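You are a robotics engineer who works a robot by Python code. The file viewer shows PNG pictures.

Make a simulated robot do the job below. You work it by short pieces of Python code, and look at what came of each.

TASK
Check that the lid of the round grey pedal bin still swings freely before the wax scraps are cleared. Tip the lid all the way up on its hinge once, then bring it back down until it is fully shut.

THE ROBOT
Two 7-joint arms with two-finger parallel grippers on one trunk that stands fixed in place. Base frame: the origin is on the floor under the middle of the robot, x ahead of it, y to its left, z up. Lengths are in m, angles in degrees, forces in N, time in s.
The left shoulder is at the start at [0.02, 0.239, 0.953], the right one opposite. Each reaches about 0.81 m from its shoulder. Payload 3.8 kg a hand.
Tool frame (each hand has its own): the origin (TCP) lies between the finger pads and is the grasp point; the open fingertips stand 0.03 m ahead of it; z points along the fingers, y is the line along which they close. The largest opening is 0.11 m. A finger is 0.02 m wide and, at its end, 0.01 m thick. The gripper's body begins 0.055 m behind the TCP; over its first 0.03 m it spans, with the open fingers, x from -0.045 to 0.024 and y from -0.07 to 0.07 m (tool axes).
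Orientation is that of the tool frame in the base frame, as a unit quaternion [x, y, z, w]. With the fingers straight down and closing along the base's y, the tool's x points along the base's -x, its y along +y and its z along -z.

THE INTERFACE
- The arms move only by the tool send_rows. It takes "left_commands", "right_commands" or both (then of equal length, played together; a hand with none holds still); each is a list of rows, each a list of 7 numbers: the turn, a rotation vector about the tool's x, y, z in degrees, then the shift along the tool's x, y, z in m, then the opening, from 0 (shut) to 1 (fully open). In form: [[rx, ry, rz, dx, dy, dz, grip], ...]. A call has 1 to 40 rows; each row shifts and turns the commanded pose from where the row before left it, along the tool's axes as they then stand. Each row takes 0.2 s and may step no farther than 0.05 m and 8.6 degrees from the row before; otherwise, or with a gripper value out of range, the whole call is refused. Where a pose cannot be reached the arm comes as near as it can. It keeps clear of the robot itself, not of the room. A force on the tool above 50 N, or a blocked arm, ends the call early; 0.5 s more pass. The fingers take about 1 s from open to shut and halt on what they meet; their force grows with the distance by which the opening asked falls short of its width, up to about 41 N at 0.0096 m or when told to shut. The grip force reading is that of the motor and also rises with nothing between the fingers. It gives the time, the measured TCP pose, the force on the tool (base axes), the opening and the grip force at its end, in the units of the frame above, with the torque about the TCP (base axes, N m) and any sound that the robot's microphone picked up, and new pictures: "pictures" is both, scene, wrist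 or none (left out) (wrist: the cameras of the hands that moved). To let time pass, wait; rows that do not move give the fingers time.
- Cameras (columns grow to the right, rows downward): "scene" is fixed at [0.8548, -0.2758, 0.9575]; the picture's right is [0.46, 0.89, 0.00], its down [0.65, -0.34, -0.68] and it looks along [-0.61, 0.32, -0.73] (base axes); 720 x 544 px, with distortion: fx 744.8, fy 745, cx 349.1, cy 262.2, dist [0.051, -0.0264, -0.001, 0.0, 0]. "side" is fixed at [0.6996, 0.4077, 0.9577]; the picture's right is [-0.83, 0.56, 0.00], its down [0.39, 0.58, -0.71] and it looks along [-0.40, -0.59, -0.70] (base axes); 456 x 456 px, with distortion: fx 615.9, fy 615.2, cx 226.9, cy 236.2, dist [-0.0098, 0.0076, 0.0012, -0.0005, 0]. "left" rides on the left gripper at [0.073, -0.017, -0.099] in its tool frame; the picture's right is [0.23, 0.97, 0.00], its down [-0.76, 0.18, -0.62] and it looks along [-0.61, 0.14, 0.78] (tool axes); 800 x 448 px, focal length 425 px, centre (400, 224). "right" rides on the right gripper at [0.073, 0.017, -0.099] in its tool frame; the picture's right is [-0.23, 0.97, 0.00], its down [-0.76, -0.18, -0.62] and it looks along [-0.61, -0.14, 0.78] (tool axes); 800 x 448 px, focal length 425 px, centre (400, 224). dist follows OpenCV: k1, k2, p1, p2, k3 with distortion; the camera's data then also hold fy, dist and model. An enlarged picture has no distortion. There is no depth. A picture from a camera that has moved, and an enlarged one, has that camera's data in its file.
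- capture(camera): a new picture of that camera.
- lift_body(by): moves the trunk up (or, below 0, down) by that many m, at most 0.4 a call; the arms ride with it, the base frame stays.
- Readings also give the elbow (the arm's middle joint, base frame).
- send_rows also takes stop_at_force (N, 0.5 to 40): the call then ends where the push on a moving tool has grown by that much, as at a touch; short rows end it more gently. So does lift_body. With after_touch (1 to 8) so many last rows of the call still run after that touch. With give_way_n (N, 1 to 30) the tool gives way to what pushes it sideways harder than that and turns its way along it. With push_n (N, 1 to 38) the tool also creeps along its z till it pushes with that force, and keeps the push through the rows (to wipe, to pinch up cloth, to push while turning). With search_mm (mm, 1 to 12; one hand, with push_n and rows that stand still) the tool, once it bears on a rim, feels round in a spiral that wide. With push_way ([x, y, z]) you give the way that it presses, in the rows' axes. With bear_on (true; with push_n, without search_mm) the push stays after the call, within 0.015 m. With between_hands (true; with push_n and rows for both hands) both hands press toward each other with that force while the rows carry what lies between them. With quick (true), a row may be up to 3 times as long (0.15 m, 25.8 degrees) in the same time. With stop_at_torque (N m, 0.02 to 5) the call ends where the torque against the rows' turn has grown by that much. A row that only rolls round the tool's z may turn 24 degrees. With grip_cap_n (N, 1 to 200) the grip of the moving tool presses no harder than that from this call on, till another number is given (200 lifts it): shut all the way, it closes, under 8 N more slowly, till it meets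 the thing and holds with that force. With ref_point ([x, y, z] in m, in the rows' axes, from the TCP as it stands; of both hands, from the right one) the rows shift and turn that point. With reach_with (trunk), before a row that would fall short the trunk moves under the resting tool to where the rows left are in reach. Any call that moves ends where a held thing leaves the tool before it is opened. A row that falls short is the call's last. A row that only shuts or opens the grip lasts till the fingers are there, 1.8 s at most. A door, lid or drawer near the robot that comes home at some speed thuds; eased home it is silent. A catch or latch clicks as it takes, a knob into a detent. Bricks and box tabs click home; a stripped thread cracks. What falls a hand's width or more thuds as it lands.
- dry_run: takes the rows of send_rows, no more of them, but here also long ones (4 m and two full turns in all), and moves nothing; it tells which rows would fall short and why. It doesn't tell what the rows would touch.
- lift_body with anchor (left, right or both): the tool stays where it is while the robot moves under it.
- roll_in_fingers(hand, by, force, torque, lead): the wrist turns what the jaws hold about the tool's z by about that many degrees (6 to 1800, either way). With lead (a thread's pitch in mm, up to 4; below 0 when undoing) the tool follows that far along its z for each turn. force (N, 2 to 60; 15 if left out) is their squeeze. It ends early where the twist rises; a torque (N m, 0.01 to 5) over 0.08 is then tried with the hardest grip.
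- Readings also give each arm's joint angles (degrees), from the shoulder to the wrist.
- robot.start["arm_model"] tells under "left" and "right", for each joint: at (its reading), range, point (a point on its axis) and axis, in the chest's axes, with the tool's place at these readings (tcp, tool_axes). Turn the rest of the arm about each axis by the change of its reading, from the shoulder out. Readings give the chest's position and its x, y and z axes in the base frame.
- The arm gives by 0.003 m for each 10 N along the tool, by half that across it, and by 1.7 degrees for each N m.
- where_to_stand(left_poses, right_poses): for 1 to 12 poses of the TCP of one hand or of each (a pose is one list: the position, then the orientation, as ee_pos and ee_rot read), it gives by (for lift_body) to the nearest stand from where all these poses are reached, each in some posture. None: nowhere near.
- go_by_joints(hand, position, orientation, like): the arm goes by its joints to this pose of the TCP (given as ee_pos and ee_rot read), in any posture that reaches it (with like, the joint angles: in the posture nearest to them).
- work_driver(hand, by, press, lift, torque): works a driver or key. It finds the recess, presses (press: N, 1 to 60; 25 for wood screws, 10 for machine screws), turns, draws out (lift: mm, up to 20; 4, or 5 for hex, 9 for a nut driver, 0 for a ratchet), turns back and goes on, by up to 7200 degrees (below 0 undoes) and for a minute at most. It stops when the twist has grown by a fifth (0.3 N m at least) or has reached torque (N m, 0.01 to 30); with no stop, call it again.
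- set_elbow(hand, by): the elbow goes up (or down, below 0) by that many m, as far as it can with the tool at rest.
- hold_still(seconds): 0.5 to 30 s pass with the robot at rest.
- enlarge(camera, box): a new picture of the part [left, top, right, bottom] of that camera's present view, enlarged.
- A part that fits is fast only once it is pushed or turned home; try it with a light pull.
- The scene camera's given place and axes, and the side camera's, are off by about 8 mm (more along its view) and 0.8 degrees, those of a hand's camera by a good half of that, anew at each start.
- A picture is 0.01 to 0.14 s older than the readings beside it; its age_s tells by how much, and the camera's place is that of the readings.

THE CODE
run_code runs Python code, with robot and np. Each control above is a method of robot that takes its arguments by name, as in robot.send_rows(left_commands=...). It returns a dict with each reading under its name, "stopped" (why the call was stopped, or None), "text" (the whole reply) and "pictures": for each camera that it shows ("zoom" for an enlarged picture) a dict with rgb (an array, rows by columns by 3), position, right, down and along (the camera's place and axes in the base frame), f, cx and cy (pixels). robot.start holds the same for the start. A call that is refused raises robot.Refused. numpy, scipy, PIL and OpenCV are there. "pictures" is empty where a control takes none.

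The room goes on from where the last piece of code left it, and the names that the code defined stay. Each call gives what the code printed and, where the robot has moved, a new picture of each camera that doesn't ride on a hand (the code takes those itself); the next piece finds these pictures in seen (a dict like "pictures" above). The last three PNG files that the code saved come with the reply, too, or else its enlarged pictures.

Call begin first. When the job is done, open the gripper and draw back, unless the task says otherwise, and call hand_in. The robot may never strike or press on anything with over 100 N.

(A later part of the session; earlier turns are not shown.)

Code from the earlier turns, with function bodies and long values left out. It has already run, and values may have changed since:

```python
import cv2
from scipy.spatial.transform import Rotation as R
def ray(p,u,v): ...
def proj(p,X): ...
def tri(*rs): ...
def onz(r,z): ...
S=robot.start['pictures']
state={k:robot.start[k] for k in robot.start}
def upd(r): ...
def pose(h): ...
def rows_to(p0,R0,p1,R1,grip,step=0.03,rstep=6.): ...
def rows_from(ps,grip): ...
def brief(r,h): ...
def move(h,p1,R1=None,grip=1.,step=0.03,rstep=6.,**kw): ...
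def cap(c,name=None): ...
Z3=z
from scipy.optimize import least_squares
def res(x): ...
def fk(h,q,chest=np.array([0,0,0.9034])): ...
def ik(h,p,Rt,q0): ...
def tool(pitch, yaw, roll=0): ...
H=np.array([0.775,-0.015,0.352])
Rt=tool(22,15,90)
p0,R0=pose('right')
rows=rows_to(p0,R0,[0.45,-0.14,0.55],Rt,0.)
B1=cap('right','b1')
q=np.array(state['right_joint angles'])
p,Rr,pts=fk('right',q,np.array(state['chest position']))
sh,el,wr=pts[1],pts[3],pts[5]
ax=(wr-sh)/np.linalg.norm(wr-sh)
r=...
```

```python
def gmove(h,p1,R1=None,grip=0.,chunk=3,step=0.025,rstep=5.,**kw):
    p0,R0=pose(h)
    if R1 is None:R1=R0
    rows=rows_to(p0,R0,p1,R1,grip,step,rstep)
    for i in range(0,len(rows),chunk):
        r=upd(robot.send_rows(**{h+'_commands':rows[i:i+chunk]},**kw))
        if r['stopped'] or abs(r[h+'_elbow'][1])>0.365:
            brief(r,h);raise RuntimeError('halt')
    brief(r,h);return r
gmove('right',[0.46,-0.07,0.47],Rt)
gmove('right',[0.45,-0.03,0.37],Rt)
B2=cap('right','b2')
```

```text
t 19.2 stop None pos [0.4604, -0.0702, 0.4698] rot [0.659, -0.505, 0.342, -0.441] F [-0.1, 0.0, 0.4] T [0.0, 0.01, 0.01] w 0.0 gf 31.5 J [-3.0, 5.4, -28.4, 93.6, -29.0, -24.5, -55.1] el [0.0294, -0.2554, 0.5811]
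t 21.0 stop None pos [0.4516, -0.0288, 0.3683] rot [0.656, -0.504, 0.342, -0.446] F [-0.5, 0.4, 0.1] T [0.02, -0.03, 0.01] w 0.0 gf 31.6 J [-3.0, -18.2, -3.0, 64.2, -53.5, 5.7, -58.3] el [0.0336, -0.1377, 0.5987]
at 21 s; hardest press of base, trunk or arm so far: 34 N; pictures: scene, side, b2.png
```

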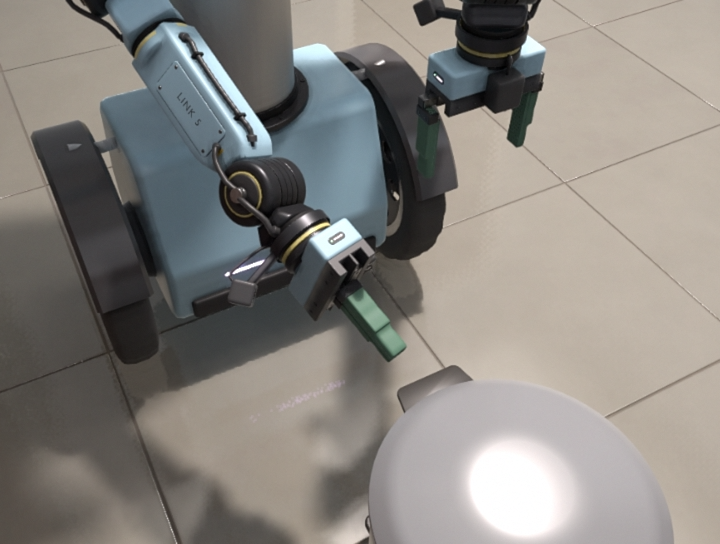

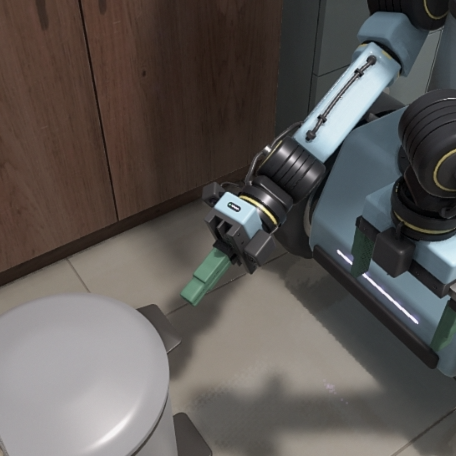

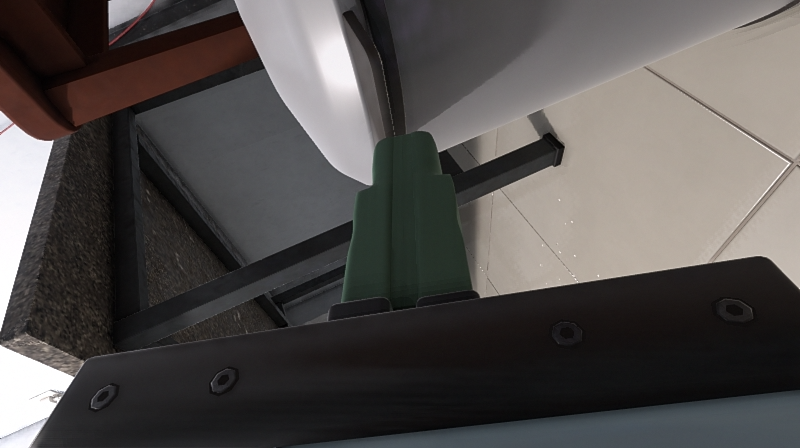

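```python
ZB=robot.enlarge(camera='right',box=[250,0,550,168])['pictures']['zoom']
ZS=robot.enlarge(camera='side',box=[110,240,240,370])['pictures']['zoom']
ZC=robot.enlarge(camera='scene',box=[340,300,500,420])['pictures']['zoom']
```

```text
at 21 s; hardest press of base, trunk or arm so far: 34 N; pictures: 040_zoom.png, 041_zoom.png, 042_zoom.png
```

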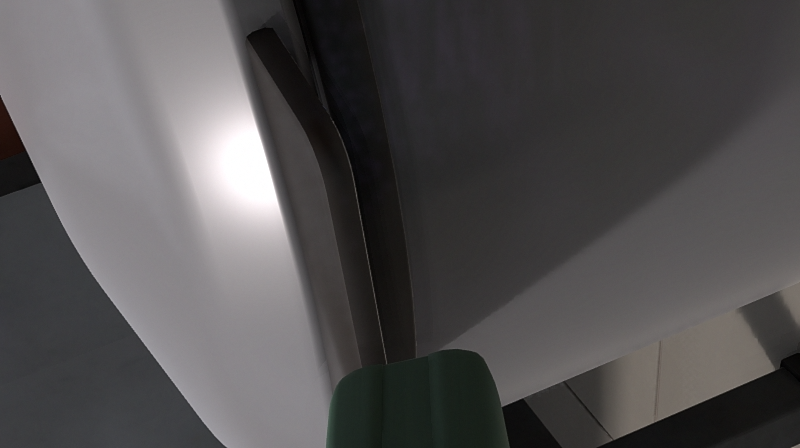

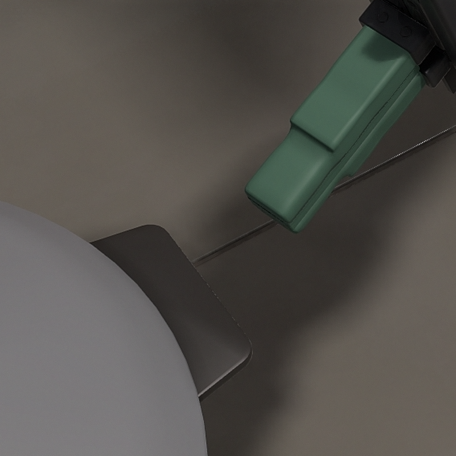

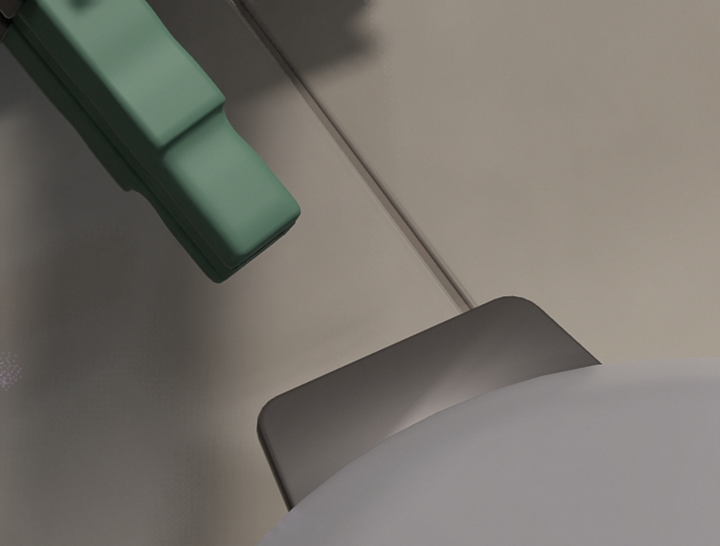

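```python
p0,R0=pose('right')
cr=p0+R0.apply([0.009,-0.009,0.03]);cl=p0+R0.apply([-0.009,-0.009,0.03])
print(cr,cl,proj(ZC,[cr,cl]),proj(ZS,[cr,cl]),proj(ZB,[cr,cl]))
oc=(proj(ZC,[cr,cl])-[[231,259],[299,211]]).mean(0);os_=(proj(ZS,[cr,cl])-[[246,190],[291,222]]).mean(0)
print(oc,os_)
for nm,a,b in [('RF',(252,409),(158,220)),('LF',(519,289),(257,356)),('Rroot',(291,510),(90,243)),('Lroot',(601,364),(198,395))]:
    print(nm,tri(ray(ZC,*(np.array(a)+oc)),ray(ZS,*(np.array(b)+os_))))
print('Rroot hand',tri(ray(ZB,247,37),ray(Z3,257,249),ray(B1,561,180)))
print('RF hand',tri(ray(ZB,318,155),ray(Z3,263,160),ray(B1,597,192)))
print('Rroot hand bottom',tri(ray(ZB,272,28),ray(Z3,257,249)))
```

```text
[ 0.48407073 -0.02943487  0.36560768] [ 0.47942291 -0.01204529  0.36562323] [[256.44467983 210.03260868]
 [314.03455649 165.69128682]] [[221.34932073 221.45605766]
 [258.2967719  247.87311797]] [[310.68769208 377.81911131]
 [347.43371314 494.7867892 ]]
[ 20.23961816 -47.13805225] [-28.67695369  28.66458781]
RF (array([ 0.51461627, -0.04304307,  0.35706496]), [0.0004661874298974779, 0.00046618742989737775])
LF (array([0.51442598, 0.02542788, 0.35622449]), [8.720212994056914e-05, 8.720212994066825e-05])
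Rroot (array([ 0.53922597, -0.04810793,  0.35591678]), [0.0007688302002158584, 0.0007688302002157298])
Lroot (array([0.53955206, 0.02923136, 0.3579647 ]), [0.0007829133427747395, 0.0007829133427747991])
Rroot hand (array([ 0.5354103 , -0.04619777,  0.35106378]), [0.0012602958041659923, 0.0018571946718152004, 0.001988892456679165])
RF hand (array([ 0.51071536, -0.04113781,  0.3506363 ]), [0.0009523777589049568, 0.001224717144876993, 0.0015842763124317848])
Rroot hand bottom (array([ 0.53868727, -0.04504599,  0.34677562]), [0.0008649967990881502, 0.000864996799088202])
at 21 s; hardest press of base, trunk or arm so far: 34 N; pictures: none, as the robot has not moved
```

```python
TIP=np.array([0,-0.01,0.03])
def tcp_for(tip,Rr=None):
    Rr=Rt if Rr is None else Rr
    return np.array(tip)-Rr.apply(TIP)
def tipnow():
    p,Rr=pose('right');return p+Rr.apply(TIP)
gmove('right',tcp_for([0.492,-0.011,0.337]),Rt,step=0.015)
print(tipnow())
gmove('right',tcp_for([0.524,-0.011,0.337]),Rt,step=0.006,chunk=10,stop_at_force=3)
print(tipnow())
ZB=robot.enlarge(camera='right',box=[250,20,550,188])['pictures']['zoom']
ZS=robot.enlarge(camera='side',box=[110,240,240,370])['pictures']['zoom']
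ZC=robot.enlarge(camera='scene',box=[340,300,500,420])['pictures']['zoom']
```

```text
t 23.5 stop None pos [0.4618, -0.0191, 0.3393] rot [0.657, -0.505, 0.337, -0.447] F [-0.3, 0.2, 0.5] T [0.01, 0.0, 0.01] w 0.0 gf 32.4 J [5.5, -9.9, -20.0, 49.5, 36.9, 13.2, -130.5] el [0.0786, -0.1742, 0.592]
[ 0.49224998 -0.01078695  0.3373785 ]
t 25.4 stop None pos [0.4907, -0.0203, 0.3402] rot [0.658, -0.504, 0.343, -0.441] F [-0.1, -0.1, -0.2] T [0.04, -0.01, -0.02] w 0.0 gf 31.7 J [12.1, -10.8, -20.2, 41.0, 36.4, 15.3, -128.3] el [0.1137, -0.1673, 0.6013]
[ 0.52121202 -0.0122333   0.33821373]
at 25 s; hardest press of base, trunk or arm so far: 34 N; pictures: scene, side, 045_zoom.png, 046_zoom.png, 047_zoom.png
```

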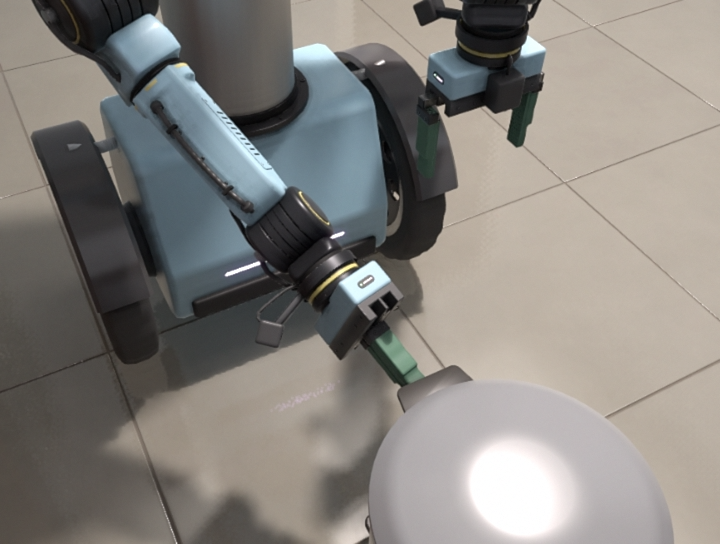

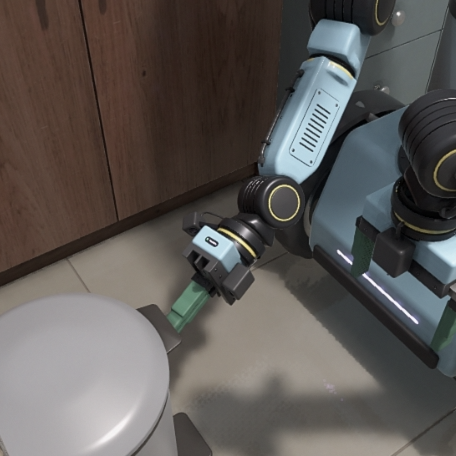

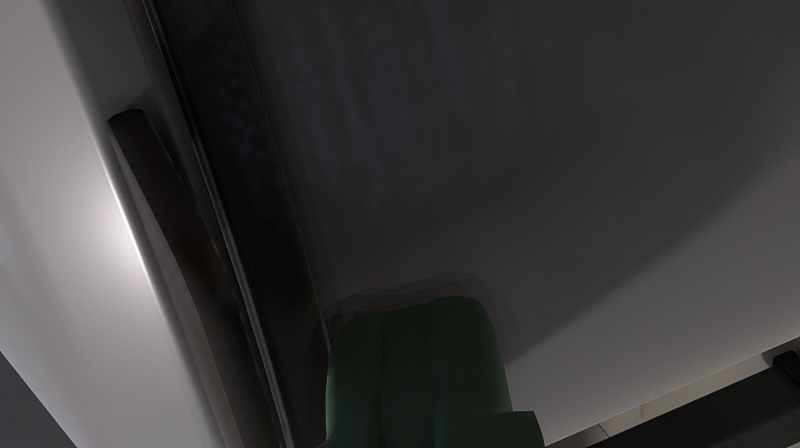

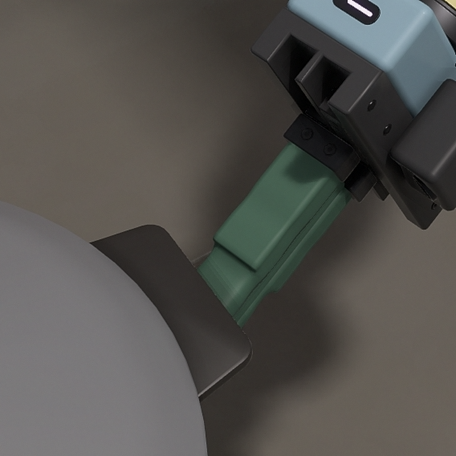

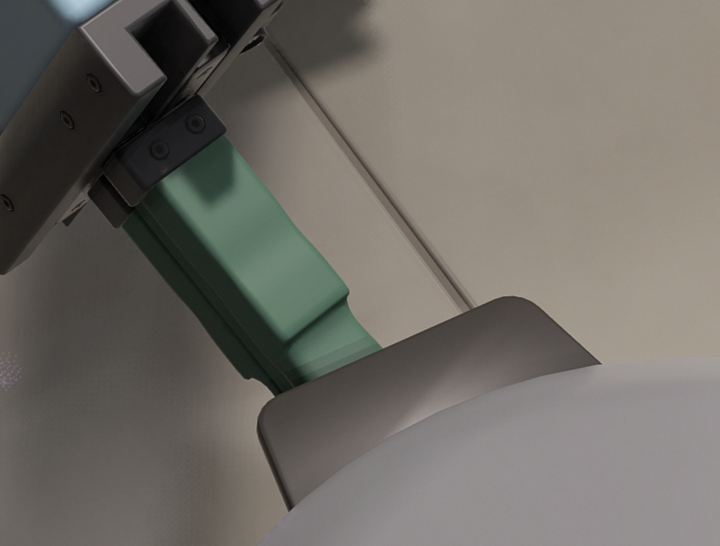

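```python
H=np.array([0.778,-0.010,0.351]);RAD=0.254
def arc(th,rad=None):
    rad=RAD if rad is None else rad
    return H+rad*np.array([-np.cos(np.radians(th)),0,np.sin(np.radians(th))])
def ang():
    t=tipnow()-H;return np.degrees(np.arctan2(t[2],-t[0])),np.hypot(t[0],t[2])
def still(s=1.5):
    r=upd(robot.hold_still(seconds=s));print('mean F',r['right_contact_force'],'T',r['right_wrist_torque']);return np.array(r['right_contact_force'])
def sweep(th1,dth=2.5,rad=None,**kw):
    th0,r0=ang();rad=RAD if rad is None else rad
    n=int(max(1,np.ceil(abs(th1-th0)/dth)))
    p0,R0=pose('right')
    ps=[(p0,R0)]+[(tcp_for(arc(th0+(th1-th0)*i/n,r0+(rad-r0)*min(1,i/min(n,3)))),Rt) for i in range(1,n+1)]
    r=upd(robot.send_rows(right_commands=rows_from(ps,0.),**kw));brief(r,'right');print('tip',np.round(tipnow(),4),'ang',ang())
    for l in r['text'].split('\n'):
        if 'sound' in l or 'hear' in l or 'short' in l or 'thud' in l or 'click' in l: print(l)
    return r
F0=still(2)
r=sweep(20,stop_at_force=6)
still(2)
ZB=robot.enlarge(camera='right',box=[200,0,600,224])['pictures']['zoom']
ZS=robot.enlarge(camera='side',box=[0,180,240,420])['pictures']['zoom']
ZC=robot.enlarge(camera='scene',box=[360,250,560,400])['pictures']['zoom']
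```

```text
mean F [-0.3, 0.3, -0.5] T [0.0, -0.02, 0.04]
t 33.0 stop None pos [0.5077, -0.0142, 0.4399] rot [0.658, -0.508, 0.339, -0.44] F [-1.4, -0.1, -0.9] T [0.01, 0.0, 0.0] w 0.0 gf 31.9 J [3.6, -13.3, -15.1, 72.7, -27.2, -12.9, -73.8] el [0.0703, -0.1554, 0.5937]
tip [ 0.5382 -0.0062  0.4377] ang (np.float64(19.869557261430867), np.float64(0.2549677647120297))
mean F [-0.7, 0.0, -0.1] T [-0.04, 0.03, 0.01]
at 35 s; hardest press of base, trunk or arm so far: 34 N; pictures: scene, side, 052_zoom.png, 053_zoom.png, 054_zoom.png
```

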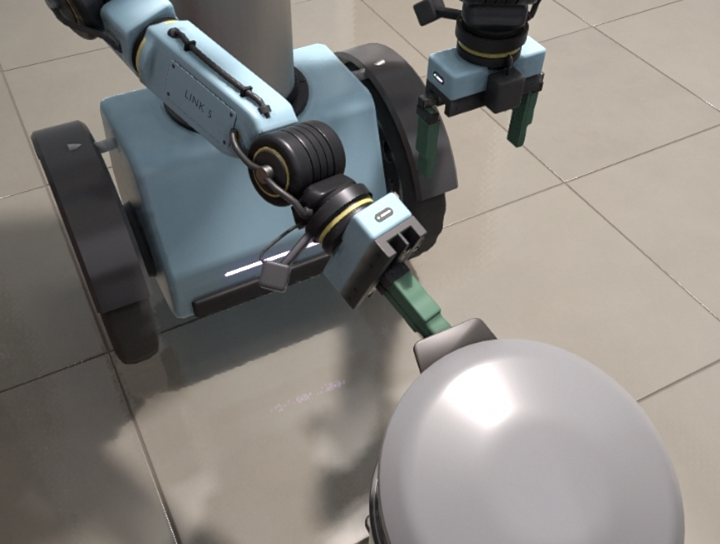

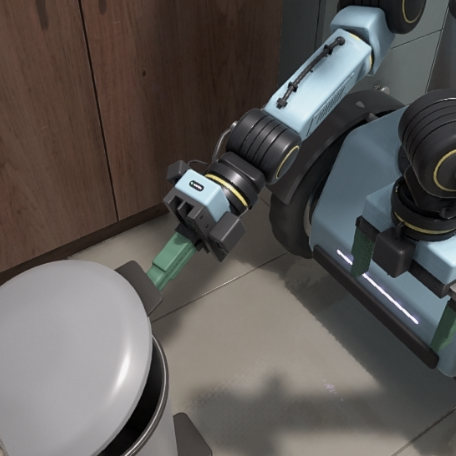

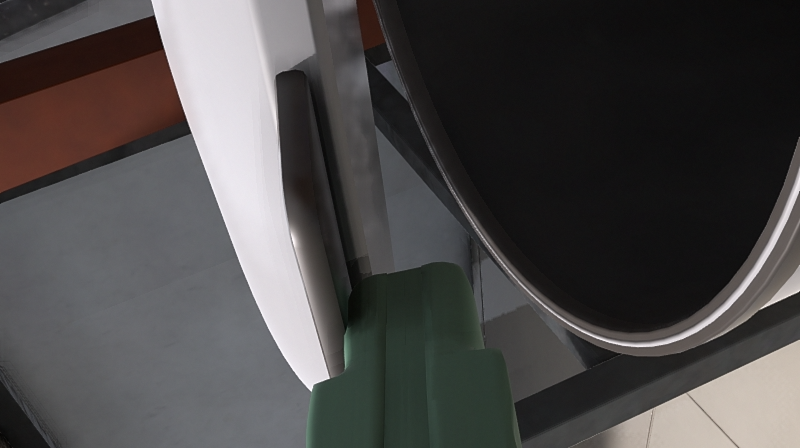

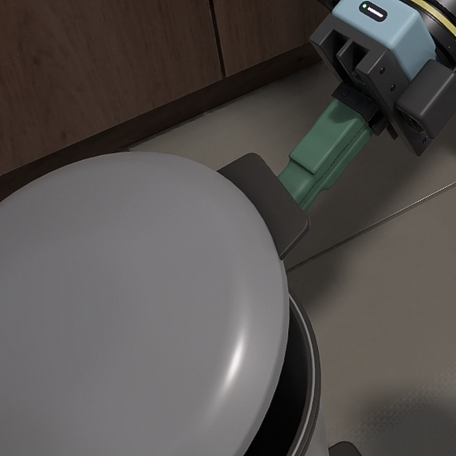

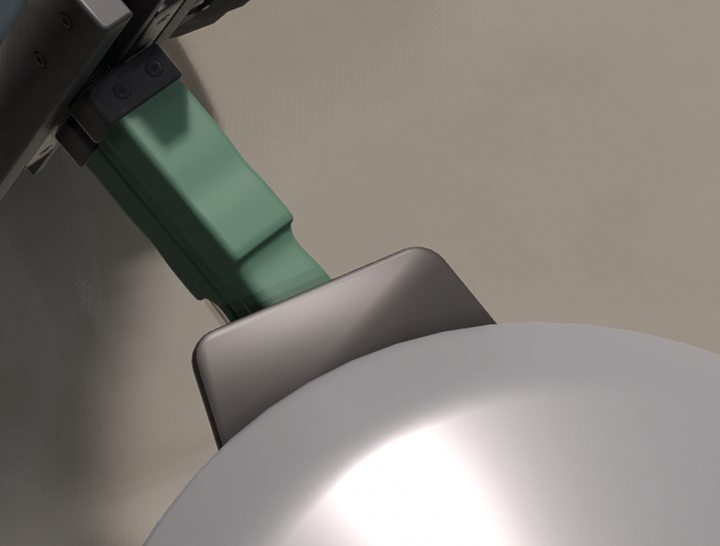

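```python
r=sweep(45,stop_at_force=4)
still(2)
ZB=robot.enlarge(camera='right',box=[200,0,600,224])['pictures']['zoom']
ZS=robot.enlarge(camera='side',box=[0,130,240,370])['pictures']['zoom']
ZC=robot.enlarge(camera='scene',box=[400,220,600,370])['pictures']['zoom']
```

```text
t 39.9 stop None pos [0.5696, -0.0214, 0.5345] rot [0.658, -0.503, 0.339, -0.446] F [-0.1, 1.4, 0.1] T [0.01, 0.01, 0.02] w 0.0 gf 31.9 J [14.2, -7.7, -21.8, 80.1, -16.1, -29.0, -74.4] el [0.1248, -0.1863, 0.6008]
tip [ 0.6    -0.0131  0.5326] ang (np.float64(45.5832867645171), np.float64(0.2542674743038655))
mean F [-1.2, 0.5, -0.4] T [0.01, 0.01, -0.01]
at 42 s; hardest press of base, trunk or arm so far: 34 N; pictures: scene, side, 058_zoom.png, 059_zoom.png, 060_zoom.png
```

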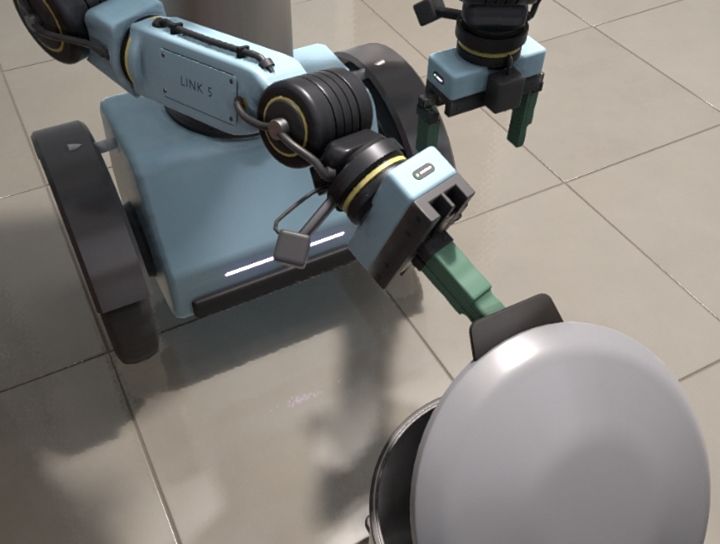

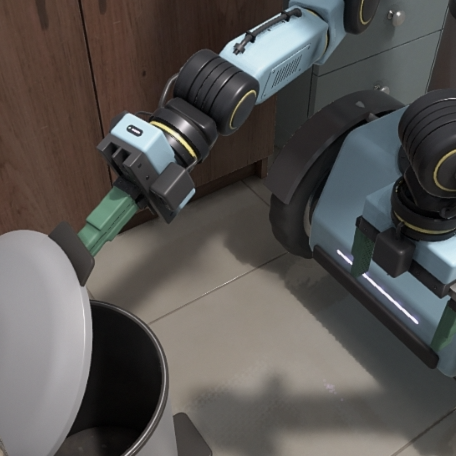

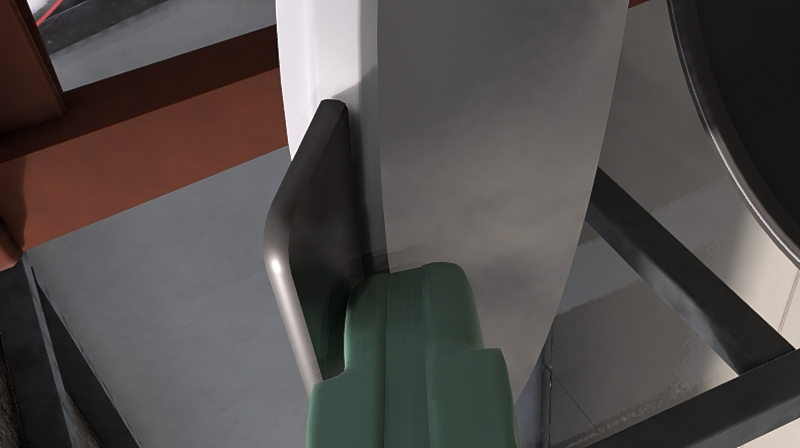

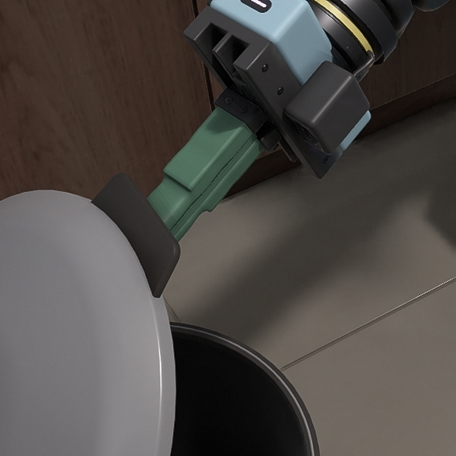

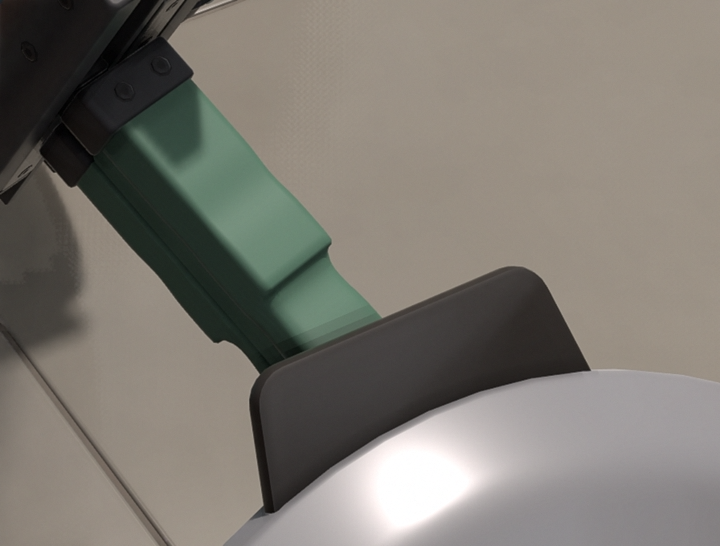

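```python
Z45=(ZB,ZS,ZC)
r=sweep(42,stop_at_force=4)
still(1)
ZB=robot.enlarge(camera='right',box=[200,0,600,224])['pictures']['zoom']
ZC=robot.enlarge(camera='scene',box=[400,220,600,370])['pictures']['zoom']
```

```text
t 43.1 stop None pos [0.5594, -0.0167, 0.5221] rot [0.659, -0.504, 0.34, -0.443] F [-1.3, 1.0, -0.6] T [0.01, -0.02, 0.01] w 0.0 gf 31.4 J [12.2, -9.0, -21.3, 79.9, -18.9, -27.6, -73.7] el [0.1137, -0.1772, 0.5976]
tip [ 0.5899 -0.0085  0.5201] ang (np.float64(41.945458572760224), np.float64(0.25294286026615576))
mean F [-0.3, 0.2, -0.9] T [0.01, 0.01, 0.0]
at 44 s; hardest press of base, trunk or arm so far: 34 N; pictures: scene, side, 064_zoom.png, 065_zoom.png
```

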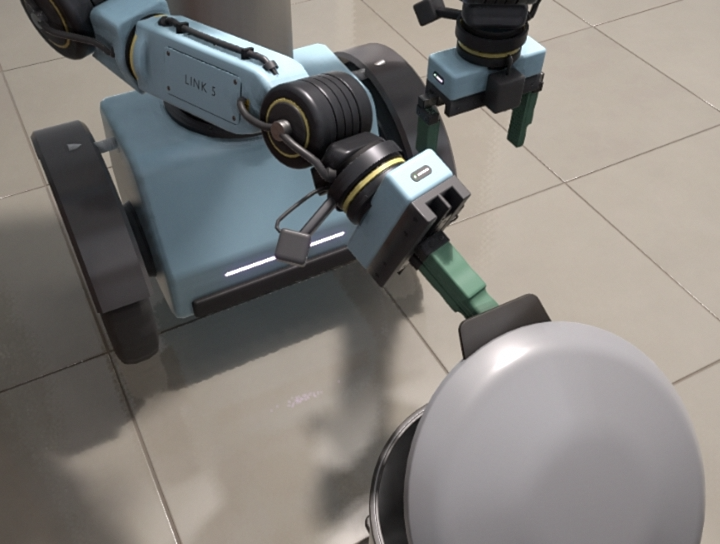

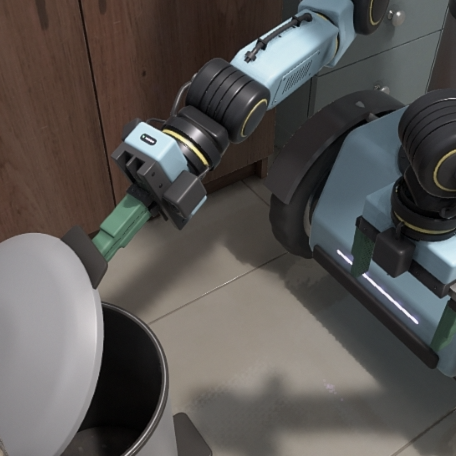

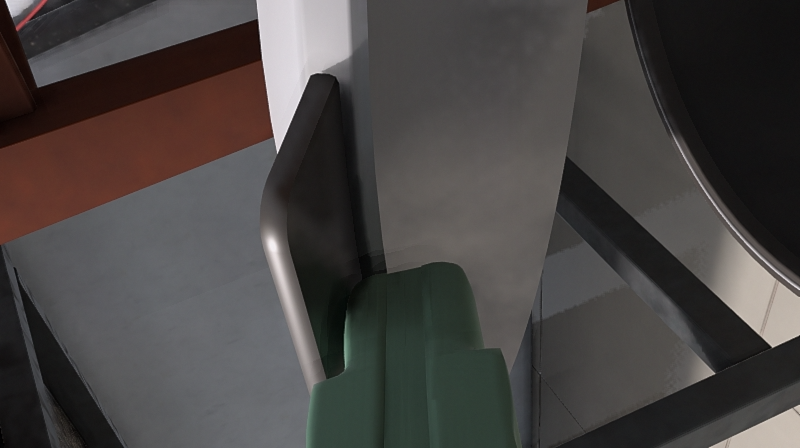

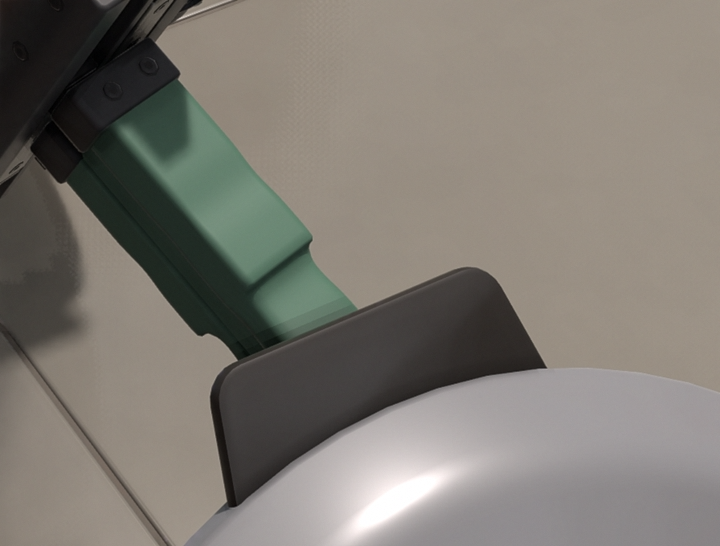

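```python
def look():
    global ZB,ZC
    ZB=robot.enlarge(camera='right',box=[200,0,600,224])['pictures']['zoom']
    ZC=robot.enlarge(camera='scene',box=[340,250,720,544])['pictures']['zoom']
r=sweep(62,stop_at_force=2.5)
still(2)
look()
```

```text
t 48.0 stop None pos [0.6273, -0.0191, 0.578] rot [0.659, -0.504, 0.34, -0.443] F [-0.8, -0.3, -0.4] T [0.01, 0.04, 0.02] w 0.0 gf 31.5 J [25.7, -9.3, -20.1, 72.1, -12.1, -32.3, -76.6] el [0.1826, -0.1778, 0.6306]
tip [ 0.6578 -0.0109  0.576 ] ang (np.float64(61.8782203154936), np.float64(0.25508630637904733))
mean F [-1.1, 0.1, 0.1] T [-0.03, -0.03, 0.0]
at 50 s; hardest press of base, trunk or arm so far: 34 N; pictures: scene, side, 069_zoom.png, 070_zoom.png
```

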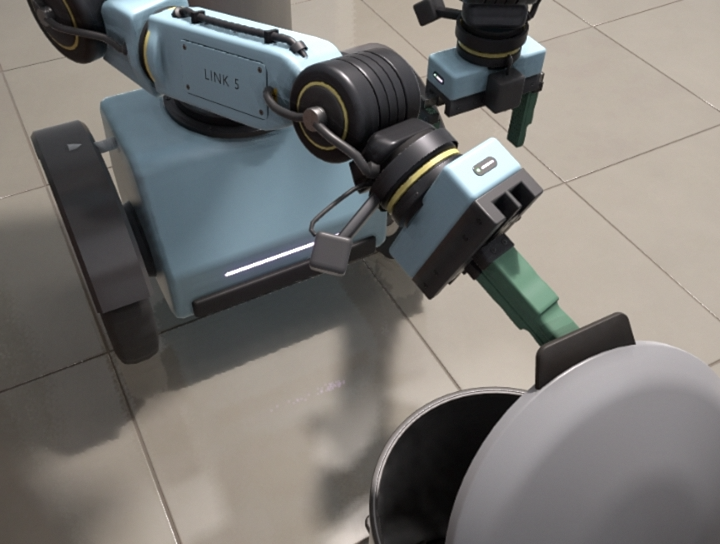

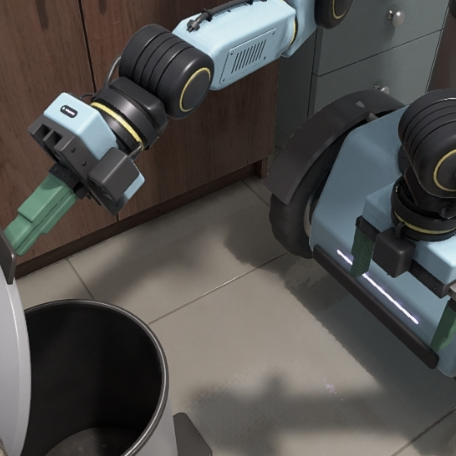

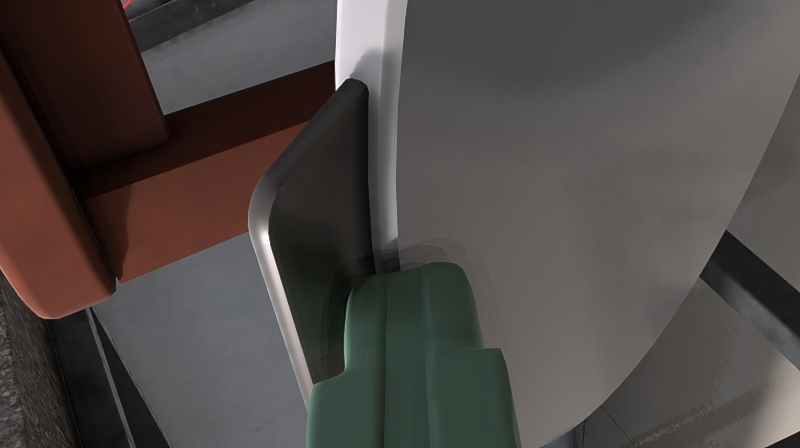

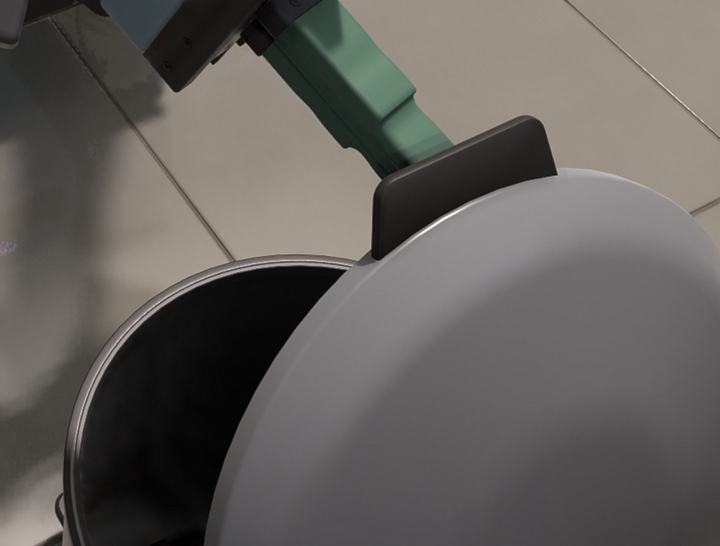

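```python
def rimimg():
    return robot.capture(camera='side')['pictures']['side']['rgb']
def gray(a):return cv2.GaussianBlur(cv2.cvtColor(a,cv2.COLOR_RGB2GRAY).astype(np.float32),(0,0),1)
def shift(a,b,box=(110,300,200,440)):
    x0,y0,x1,y1=box;m=12
    t=gray(a)[y0:y1,x0:x1];s=gray(b)[y0-m:y1+m,x0-m:x1+m]
    c=cv2.matchTemplate(s,t,cv2.TM_CCOEFF_NORMED);_,mx,_,(i,j)=cv2.minMaxLoc(c)
    def sub(v,k):
        return 0 if k in(0,len(v)-1) else 0.5*(v[k-1]-v[k+1])/(v[k-1]-2*v[k]+v[k+1])
    return np.round([i-m+sub(c[j],i),j-m+sub(c[:,i],j)],2),round(mx,3)
rim0=rimimg()
def creep(ths):
    for th in ths:
        r=sweep(th,dth=1.0,stop_at_force=2.5)
        F=still(1.5);s,m=shift(rim0,rimimg());print('rim shift',s,m)
        if r['stopped'] or np.linalg.norm(F)>2.2 or np.linalg.norm(s)>0.7:break
creep([65,68,71,74])
look()
```

```text
t 51.2 stop None pos [0.6417, -0.0165, 0.5813] rot [0.659, -0.504, 0.34, -0.443] F [-0.8, -0.4, 0.0] T [-0.02, 0.03, -0.01] w 0.0 gf 31.4 J [28.3, -9.6, -19.9, 68.8, -11.6, -31.5, -76.3] el [0.1937, -0.1758, 0.6411]
tip [ 0.6722 -0.0083  0.5793] ang (np.float64(65.1261272613974), np.float64(0.2516134912220663))
mean F [-0.5, 0.0, -0.4] T [0.02, -0.03, 0.02]
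rim shift [-0.01  0.  ] 1.0
t 53.6 stop None pos [0.6517, -0.019, 0.5888] rot [0.653, -0.508, 0.342, -0.444] F [0.5, -0.1, -0.4] T [0.03, 0.02, -0.02] w 0.0 gf 32.0 J [30.3, -9.8, -19.4, 67.0, -11.3, -31.3, -75.9] el [0.2037, -0.1724, 0.6446]
tip [ 0.6823 -0.0111  0.587 ] ang (np.float64(67.91815083156094), np.float64(0.2546377939165986))
mean F [0.0, -0.7, 0.7] T [-0.02, 0.01, -0.01]
rim shift [-0.01  0.01] 0.999
t 56.3 stop None pos [0.6683, -0.0193, 0.5941] rot [0.658, -0.504, 0.34, -0.443] F [-0.1, 0.0, -0.6] T [-0.02, -0.03, 0.02] w 0.0 gf 31.9 J [33.8, -9.7, -19.6, 62.6, -9.9, -30.4, -76.2] el [0.2179, -0.1724, 0.6582]
tip [ 0.6988 -0.0111  0.5921] ang (np.float64(71.80972829780866), np.float64(0.25378362814213995))
mean F [0.1, -0.3, -0.9] T [-0.01, 0.01, 0.0]
rim shift [-0.02  0.05] 0.999
t 58.8 stop None pos [0.6758, -0.0177, 0.5994] rot [0.658, -0.504, 0.34, -0.443] F [0.3, 0.0, 0.1] T [-0.01, 0.01, 0.01] w 0.0 gf 31.3 J [35.9, -10.0, -19.5, 59.9, -9.6, -29.8, -76.0] el [0.227, -0.1738, 0.6642]
tip [ 0.7063 -0.0095  0.5974] ang (np.float64(73.77030555016495), np.float64(0.25662768788470836))
mean F [-0.2, 0.0, 0.3] T [0.02, -0.01, 0.02]
rim shift [-0.02  0.06] 0.999
at 60 s; hardest press of base, trunk or arm so far: 34 N; pictures: scene, side, 085_zoom.png, 086_zoom.png
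```

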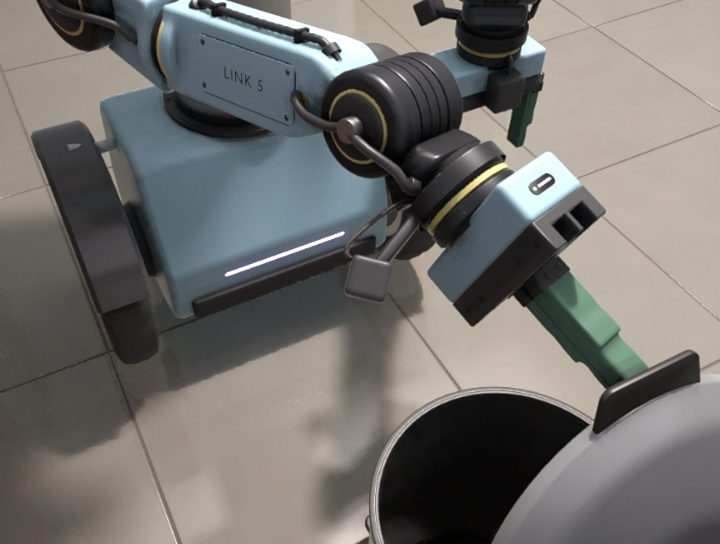

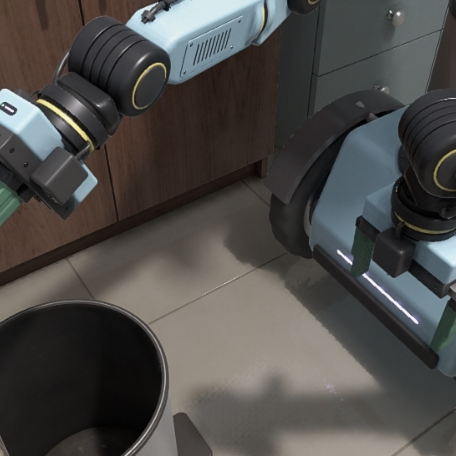

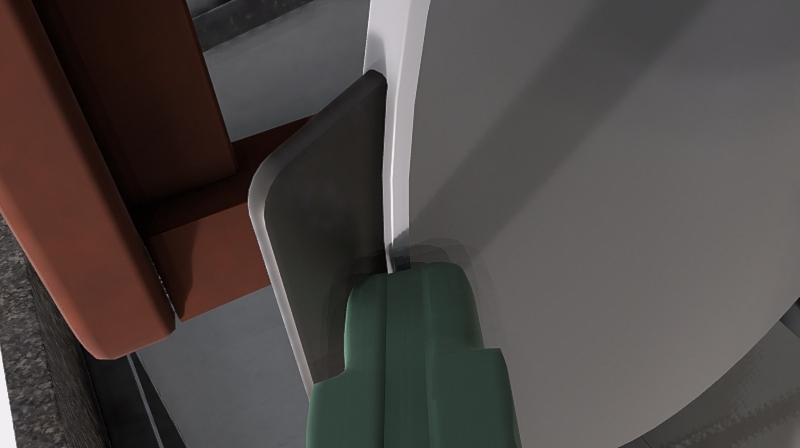

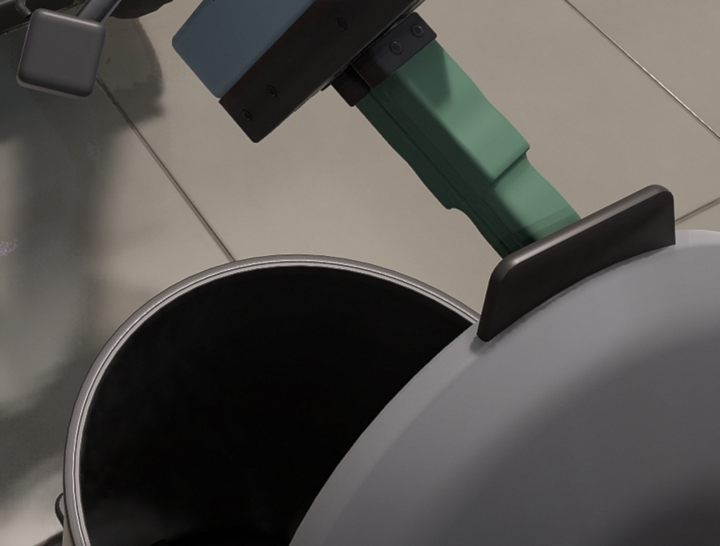

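```python
creep([76,78,80])
look()
```

```text
t 61.4 stop None pos [0.6866, -0.0202, 0.5987] rot [0.658, -0.504, 0.34, -0.443] F [-0.3, 0.7, 0.1] T [-0.01, 0.01, -0.03] w 0.0 gf 31.4 J [38.3, -10.1, -19.3, 55.9, -9.0, -28.0, -75.8] el [0.2381, -0.1741, 0.6716]
tip [ 0.7171 -0.012   0.5967] ang (np.float64(76.07368955850711), np.float64(0.25314163763846703))
mean F [0.0, 0.6, 0.3] T [-0.01, 0.01, 0.01]
rim shift [-0.02  0.07] 0.999
t 63.8 stop None pos [0.6951, -0.0162, 0.6007] rot [0.658, -0.504, 0.34, -0.443] F [-0.1, -0.2, 0.4] T [0.01, -0.03, 0.0] w 0.0 gf 31.6 J [40.4, -10.7, -19.0, 52.6, -9.3, -26.9, -75.3] el [0.2446, -0.1688, 0.6819]
tip [ 0.7256 -0.008   0.5987] ang (np.float64(78.04999888621685), np.float64(0.25318772588100014))
mean F [0.5, 0.8, 0.3] T [0.03, 0.0, -0.02]
rim shift [-0.02  0.07] 0.999
t 66.1 stop None pos [0.7019, -0.018, 0.6031] rot [0.656, -0.505, 0.34, -0.446] F [-0.3, 0.3, -0.1] T [0.01, 0.01, -0.01] w 0.0 gf 31.4 J [42.3, -10.7, -18.8, 49.6, -8.5, -25.3, -75.2] el [0.2516, -0.1691, 0.6872]
tip [ 0.7324 -0.0098  0.6013] ang (np.float64(79.67178745474622), np.float64(0.2543817222292583))
mean F [-0.2, 0.1, -0.6] T [-0.03, 0.04, 0.02]
rim shift [-0.02  0.07] 0.999
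at 68 s; hardest press of base, trunk or arm so far: 34 N; pictures: scene, side, 097_zoom.png, 098_zoom.png
```

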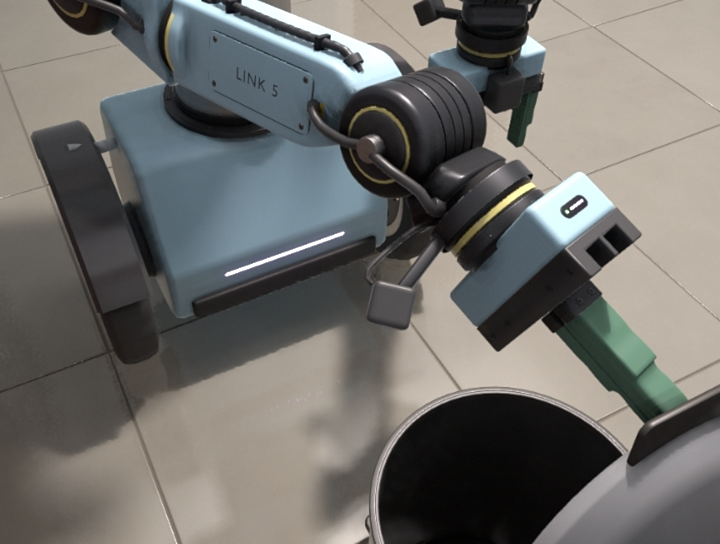

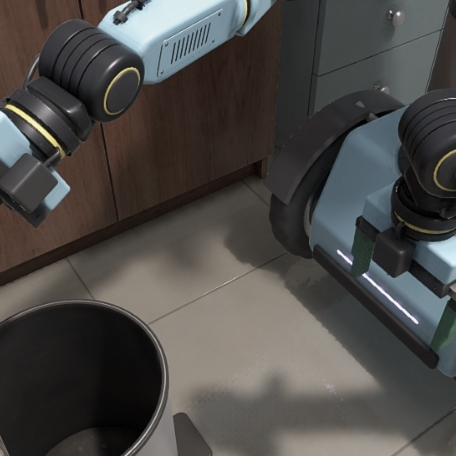

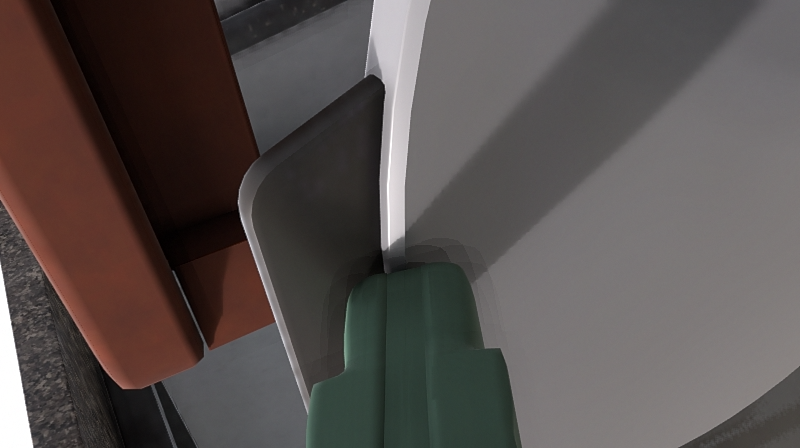

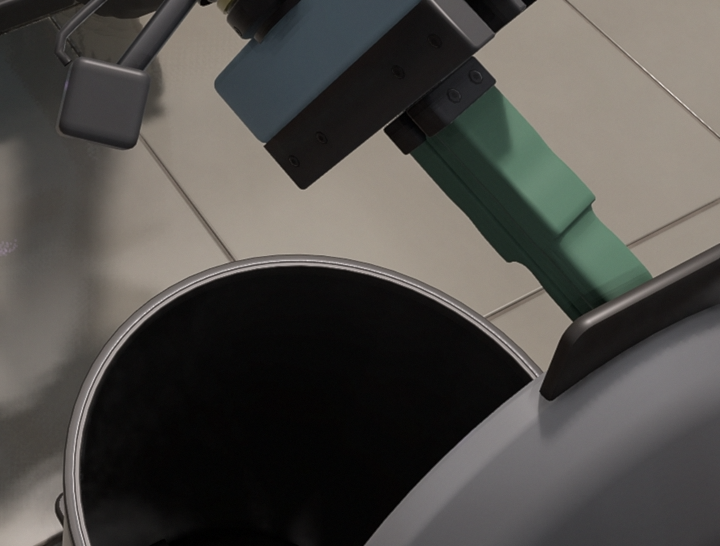

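```python
def ony(r,y):
    o,d=r;return o+d*(y-o[1])/d[1]
pts=np.array([ony(ray(S['scene'],u+4.5,v-10.5),-0.048) for u,v in [(404.5,412.5),(421,373),(476,361),(539,389),(597,433),(632,464)]])
print(np.round(pts,4))
s=least_squares(lambda x:np.hypot(pts[:,0]-x[0],pts[:,2]-x[1])-x[2],[0.78,0.35,0.24]);print(s.x,s.fun)
a=np.degrees(np.arctan2(pts[:,2]-s.x[1],s.x[0]-pts[:,0]));print(a-a[0])
Z80=ZC
r=sweep(78,dth=1,stop_at_force=2.5);still(1)
look()
```

```text
[[ 0.5397 -0.048   0.3556]
 [ 0.5573 -0.048   0.4407]
 [ 0.6183 -0.048   0.531 ]
 [ 0.6768 -0.048   0.5726]
 [ 0.7233 -0.048   0.5901]
 [ 0.7486 -0.048   0.5963]]
[0.7909422  0.34844894 0.25128042] [ 3.48895343e-05 -6.89209042e-05 -2.58941750e-05  2.50842214e-04
 -3.42851033e-04  1.51934365e-04]
[ 0.         19.91528002 44.97377315 61.38913909 72.73739848 78.66891963]
t 68.4 stop None pos [0.6953, -0.0188, 0.6016] rot [0.659, -0.505, 0.34, -0.442] F [0.5, 0.1, -0.1] T [0.01, 0.02, -0.02] w 0.0 gf 31.6 J [40.5, -10.3, -19.3, 52.7, -8.6, -27.0, -75.5] el [0.247, -0.1707, 0.6804]
tip [ 0.7258 -0.0106  0.5995] ang (np.float64(78.13256802402564), np.float64(0.2539375152793778))
mean F [-0.5, -0.5, 0.3] T [0.04, 0.02, 0.03]
at 69 s; hardest press of base, trunk or arm so far: 34 N; pictures: scene, side, 102_zoom.png, 103_zoom.png
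```

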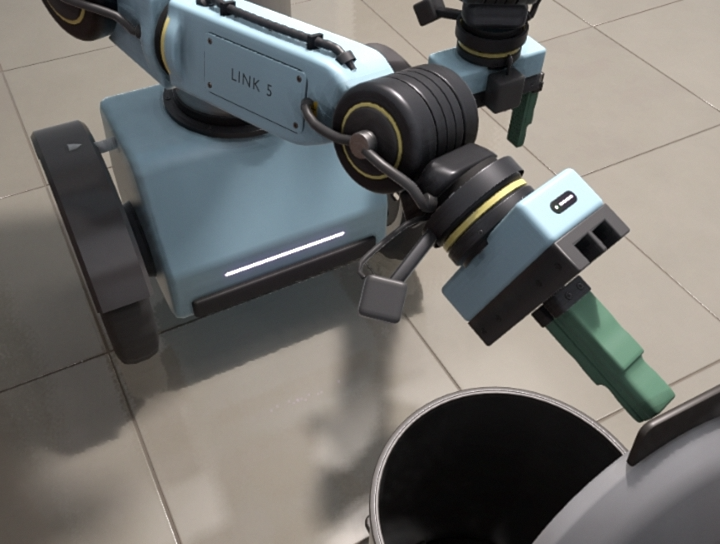

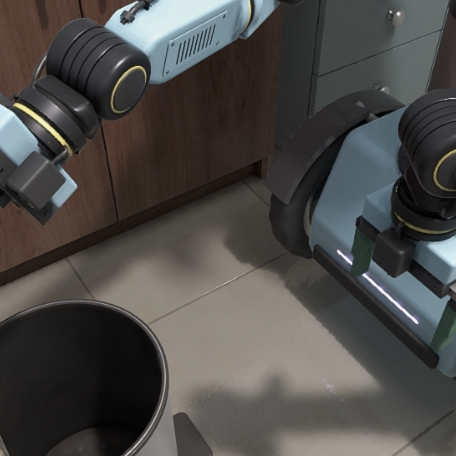

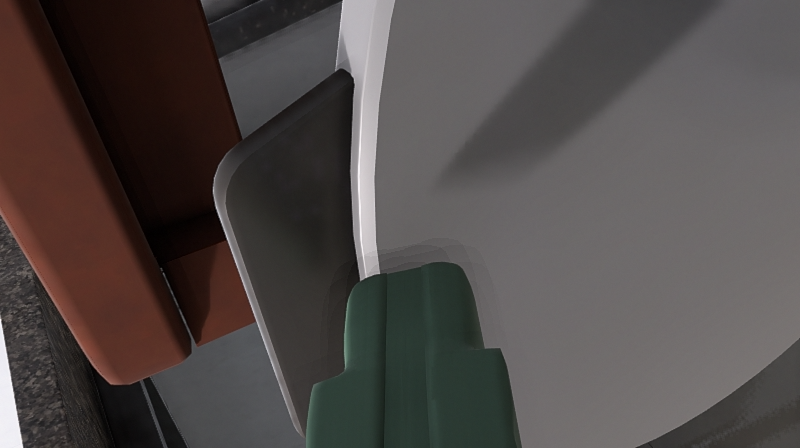

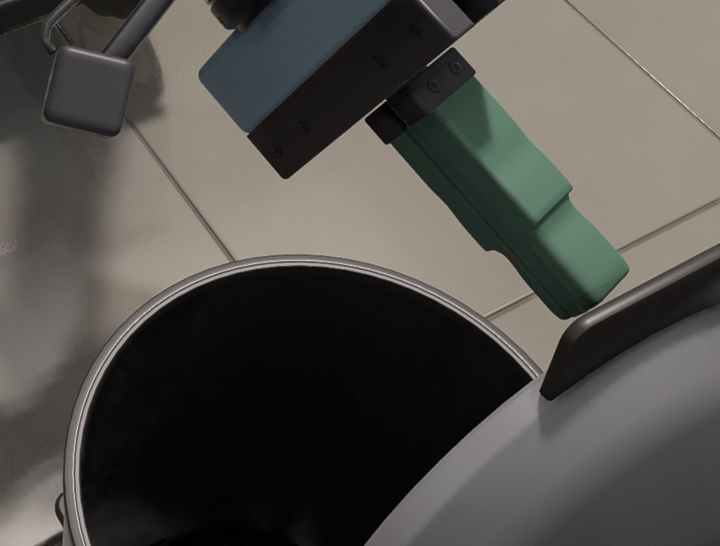

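```python
def sceneimg():return robot.capture(camera='scene')['pictures']['scene']['rgb']
sc79=sceneimg()
def lidshift(a,b,box=(622,440,660,480),m=45):
    x0,y0,x1,y1=box
    t=gray(a)[y0:y1,x0:x1];s=gray(b)[y0-m:y1+m,x0-m:x1+m]
    c=cv2.matchTemplate(s,t,cv2.TM_CCOEFF_NORMED);_,mx,_,(i,j)=cv2.minMaxLoc(c)
    return (i-m,j-m),round(mx,3)
hx,hz,hr=s.x
def lidang(u,v):
    q=ony(ray(S['scene'],u+4.5,v-10.5),-0.048)
    return round(float(np.degrees(np.arctan2(q[2]-hz,hx-q[0]))-a[0]),1)
def lidnow():
    d,m=lidshift(sc79,sceneimg());return lidang(632+d[0],464+d[1]),d,m
for th in [80,81,82]:
    r=sweep(th,dth=0.7,stop_at_force=2.5)
    F=still(2);sh_,m=shift(rim0,rimimg());print('rim shift',sh_,m,'lid',lidnow())
    if r['stopped'] or np.linalg.norm(F)>1.8 or np.linalg.norm(sh_)>0.7:break
look()
```

```text
t 70.5 stop None pos [0.7029, -0.0178, 0.6022] rot [0.659, -0.504, 0.341, -0.443] F [-0.2, 0.1, 0.0] T [0.0, -0.01, 0.01] w 0.0 gf 31.5 J [42.4, -10.7, -19.0, 49.6, -8.6, -25.7, -75.1] el [0.252, -0.1694, 0.69]
tip [ 0.7334 -0.0096  0.6002] ang (np.float64(79.84782457390997), np.float64(0.2531684998356794))
mean F [0.2, 0.3, 0.9] T [-0.05, -0.02, -0.01]
rim shift [-0.02  0.07] 0.999 lid (78.7, (0, 1), 0.997)
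t 73.3 stop None pos [0.7076, -0.0163, 0.6043] rot [0.657, -0.504, 0.34, -0.446] F [-0.7, 0.4, -0.7] T [-0.02, -0.01, 0.0] w 0.0 gf 31.5 J [43.8, -11.0, -18.8, 47.1, -8.5, -24.3, -74.8] el [0.2561, -0.1658, 0.6941]
tip [ 0.7381 -0.0081  0.6025] ang (np.float64(80.97786353769482), np.float64(0.2546035025988057))
mean F [0.8, 0.5, 0.4] T [0.0, 0.03, -0.02]
rim shift [-0.03  0.07] 0.999 lid (79.8, (7, 8), 0.992)
t 76.1 stop None pos [0.7123, -0.0199, 0.6053] rot [0.656, -0.507, 0.342, -0.442] F [0.0, 0.9, 1.0] T [-0.02, 0.03, 0.0] w 0.0 gf 31.2 J [45.2, -11.1, -18.4, 44.7, -9.0, -23.5, -74.4] el [0.2627, -0.1681, 0.7004]
tip [ 0.7428 -0.012   0.6033] ang (np.float64(82.0678394639061), np.float64(0.2547520675844838))
mean F [0.6, 0.2, -0.4] T [0.03, -0.02, -0.02]
rim shift [-0.02  0.07] 0.999 lid (81.1, (15, 15), 0.978)
at 78 s; hardest press of base, trunk or arm so far: 34 N; pictures: scene, side, 118_zoom.png, 119_zoom.png
```

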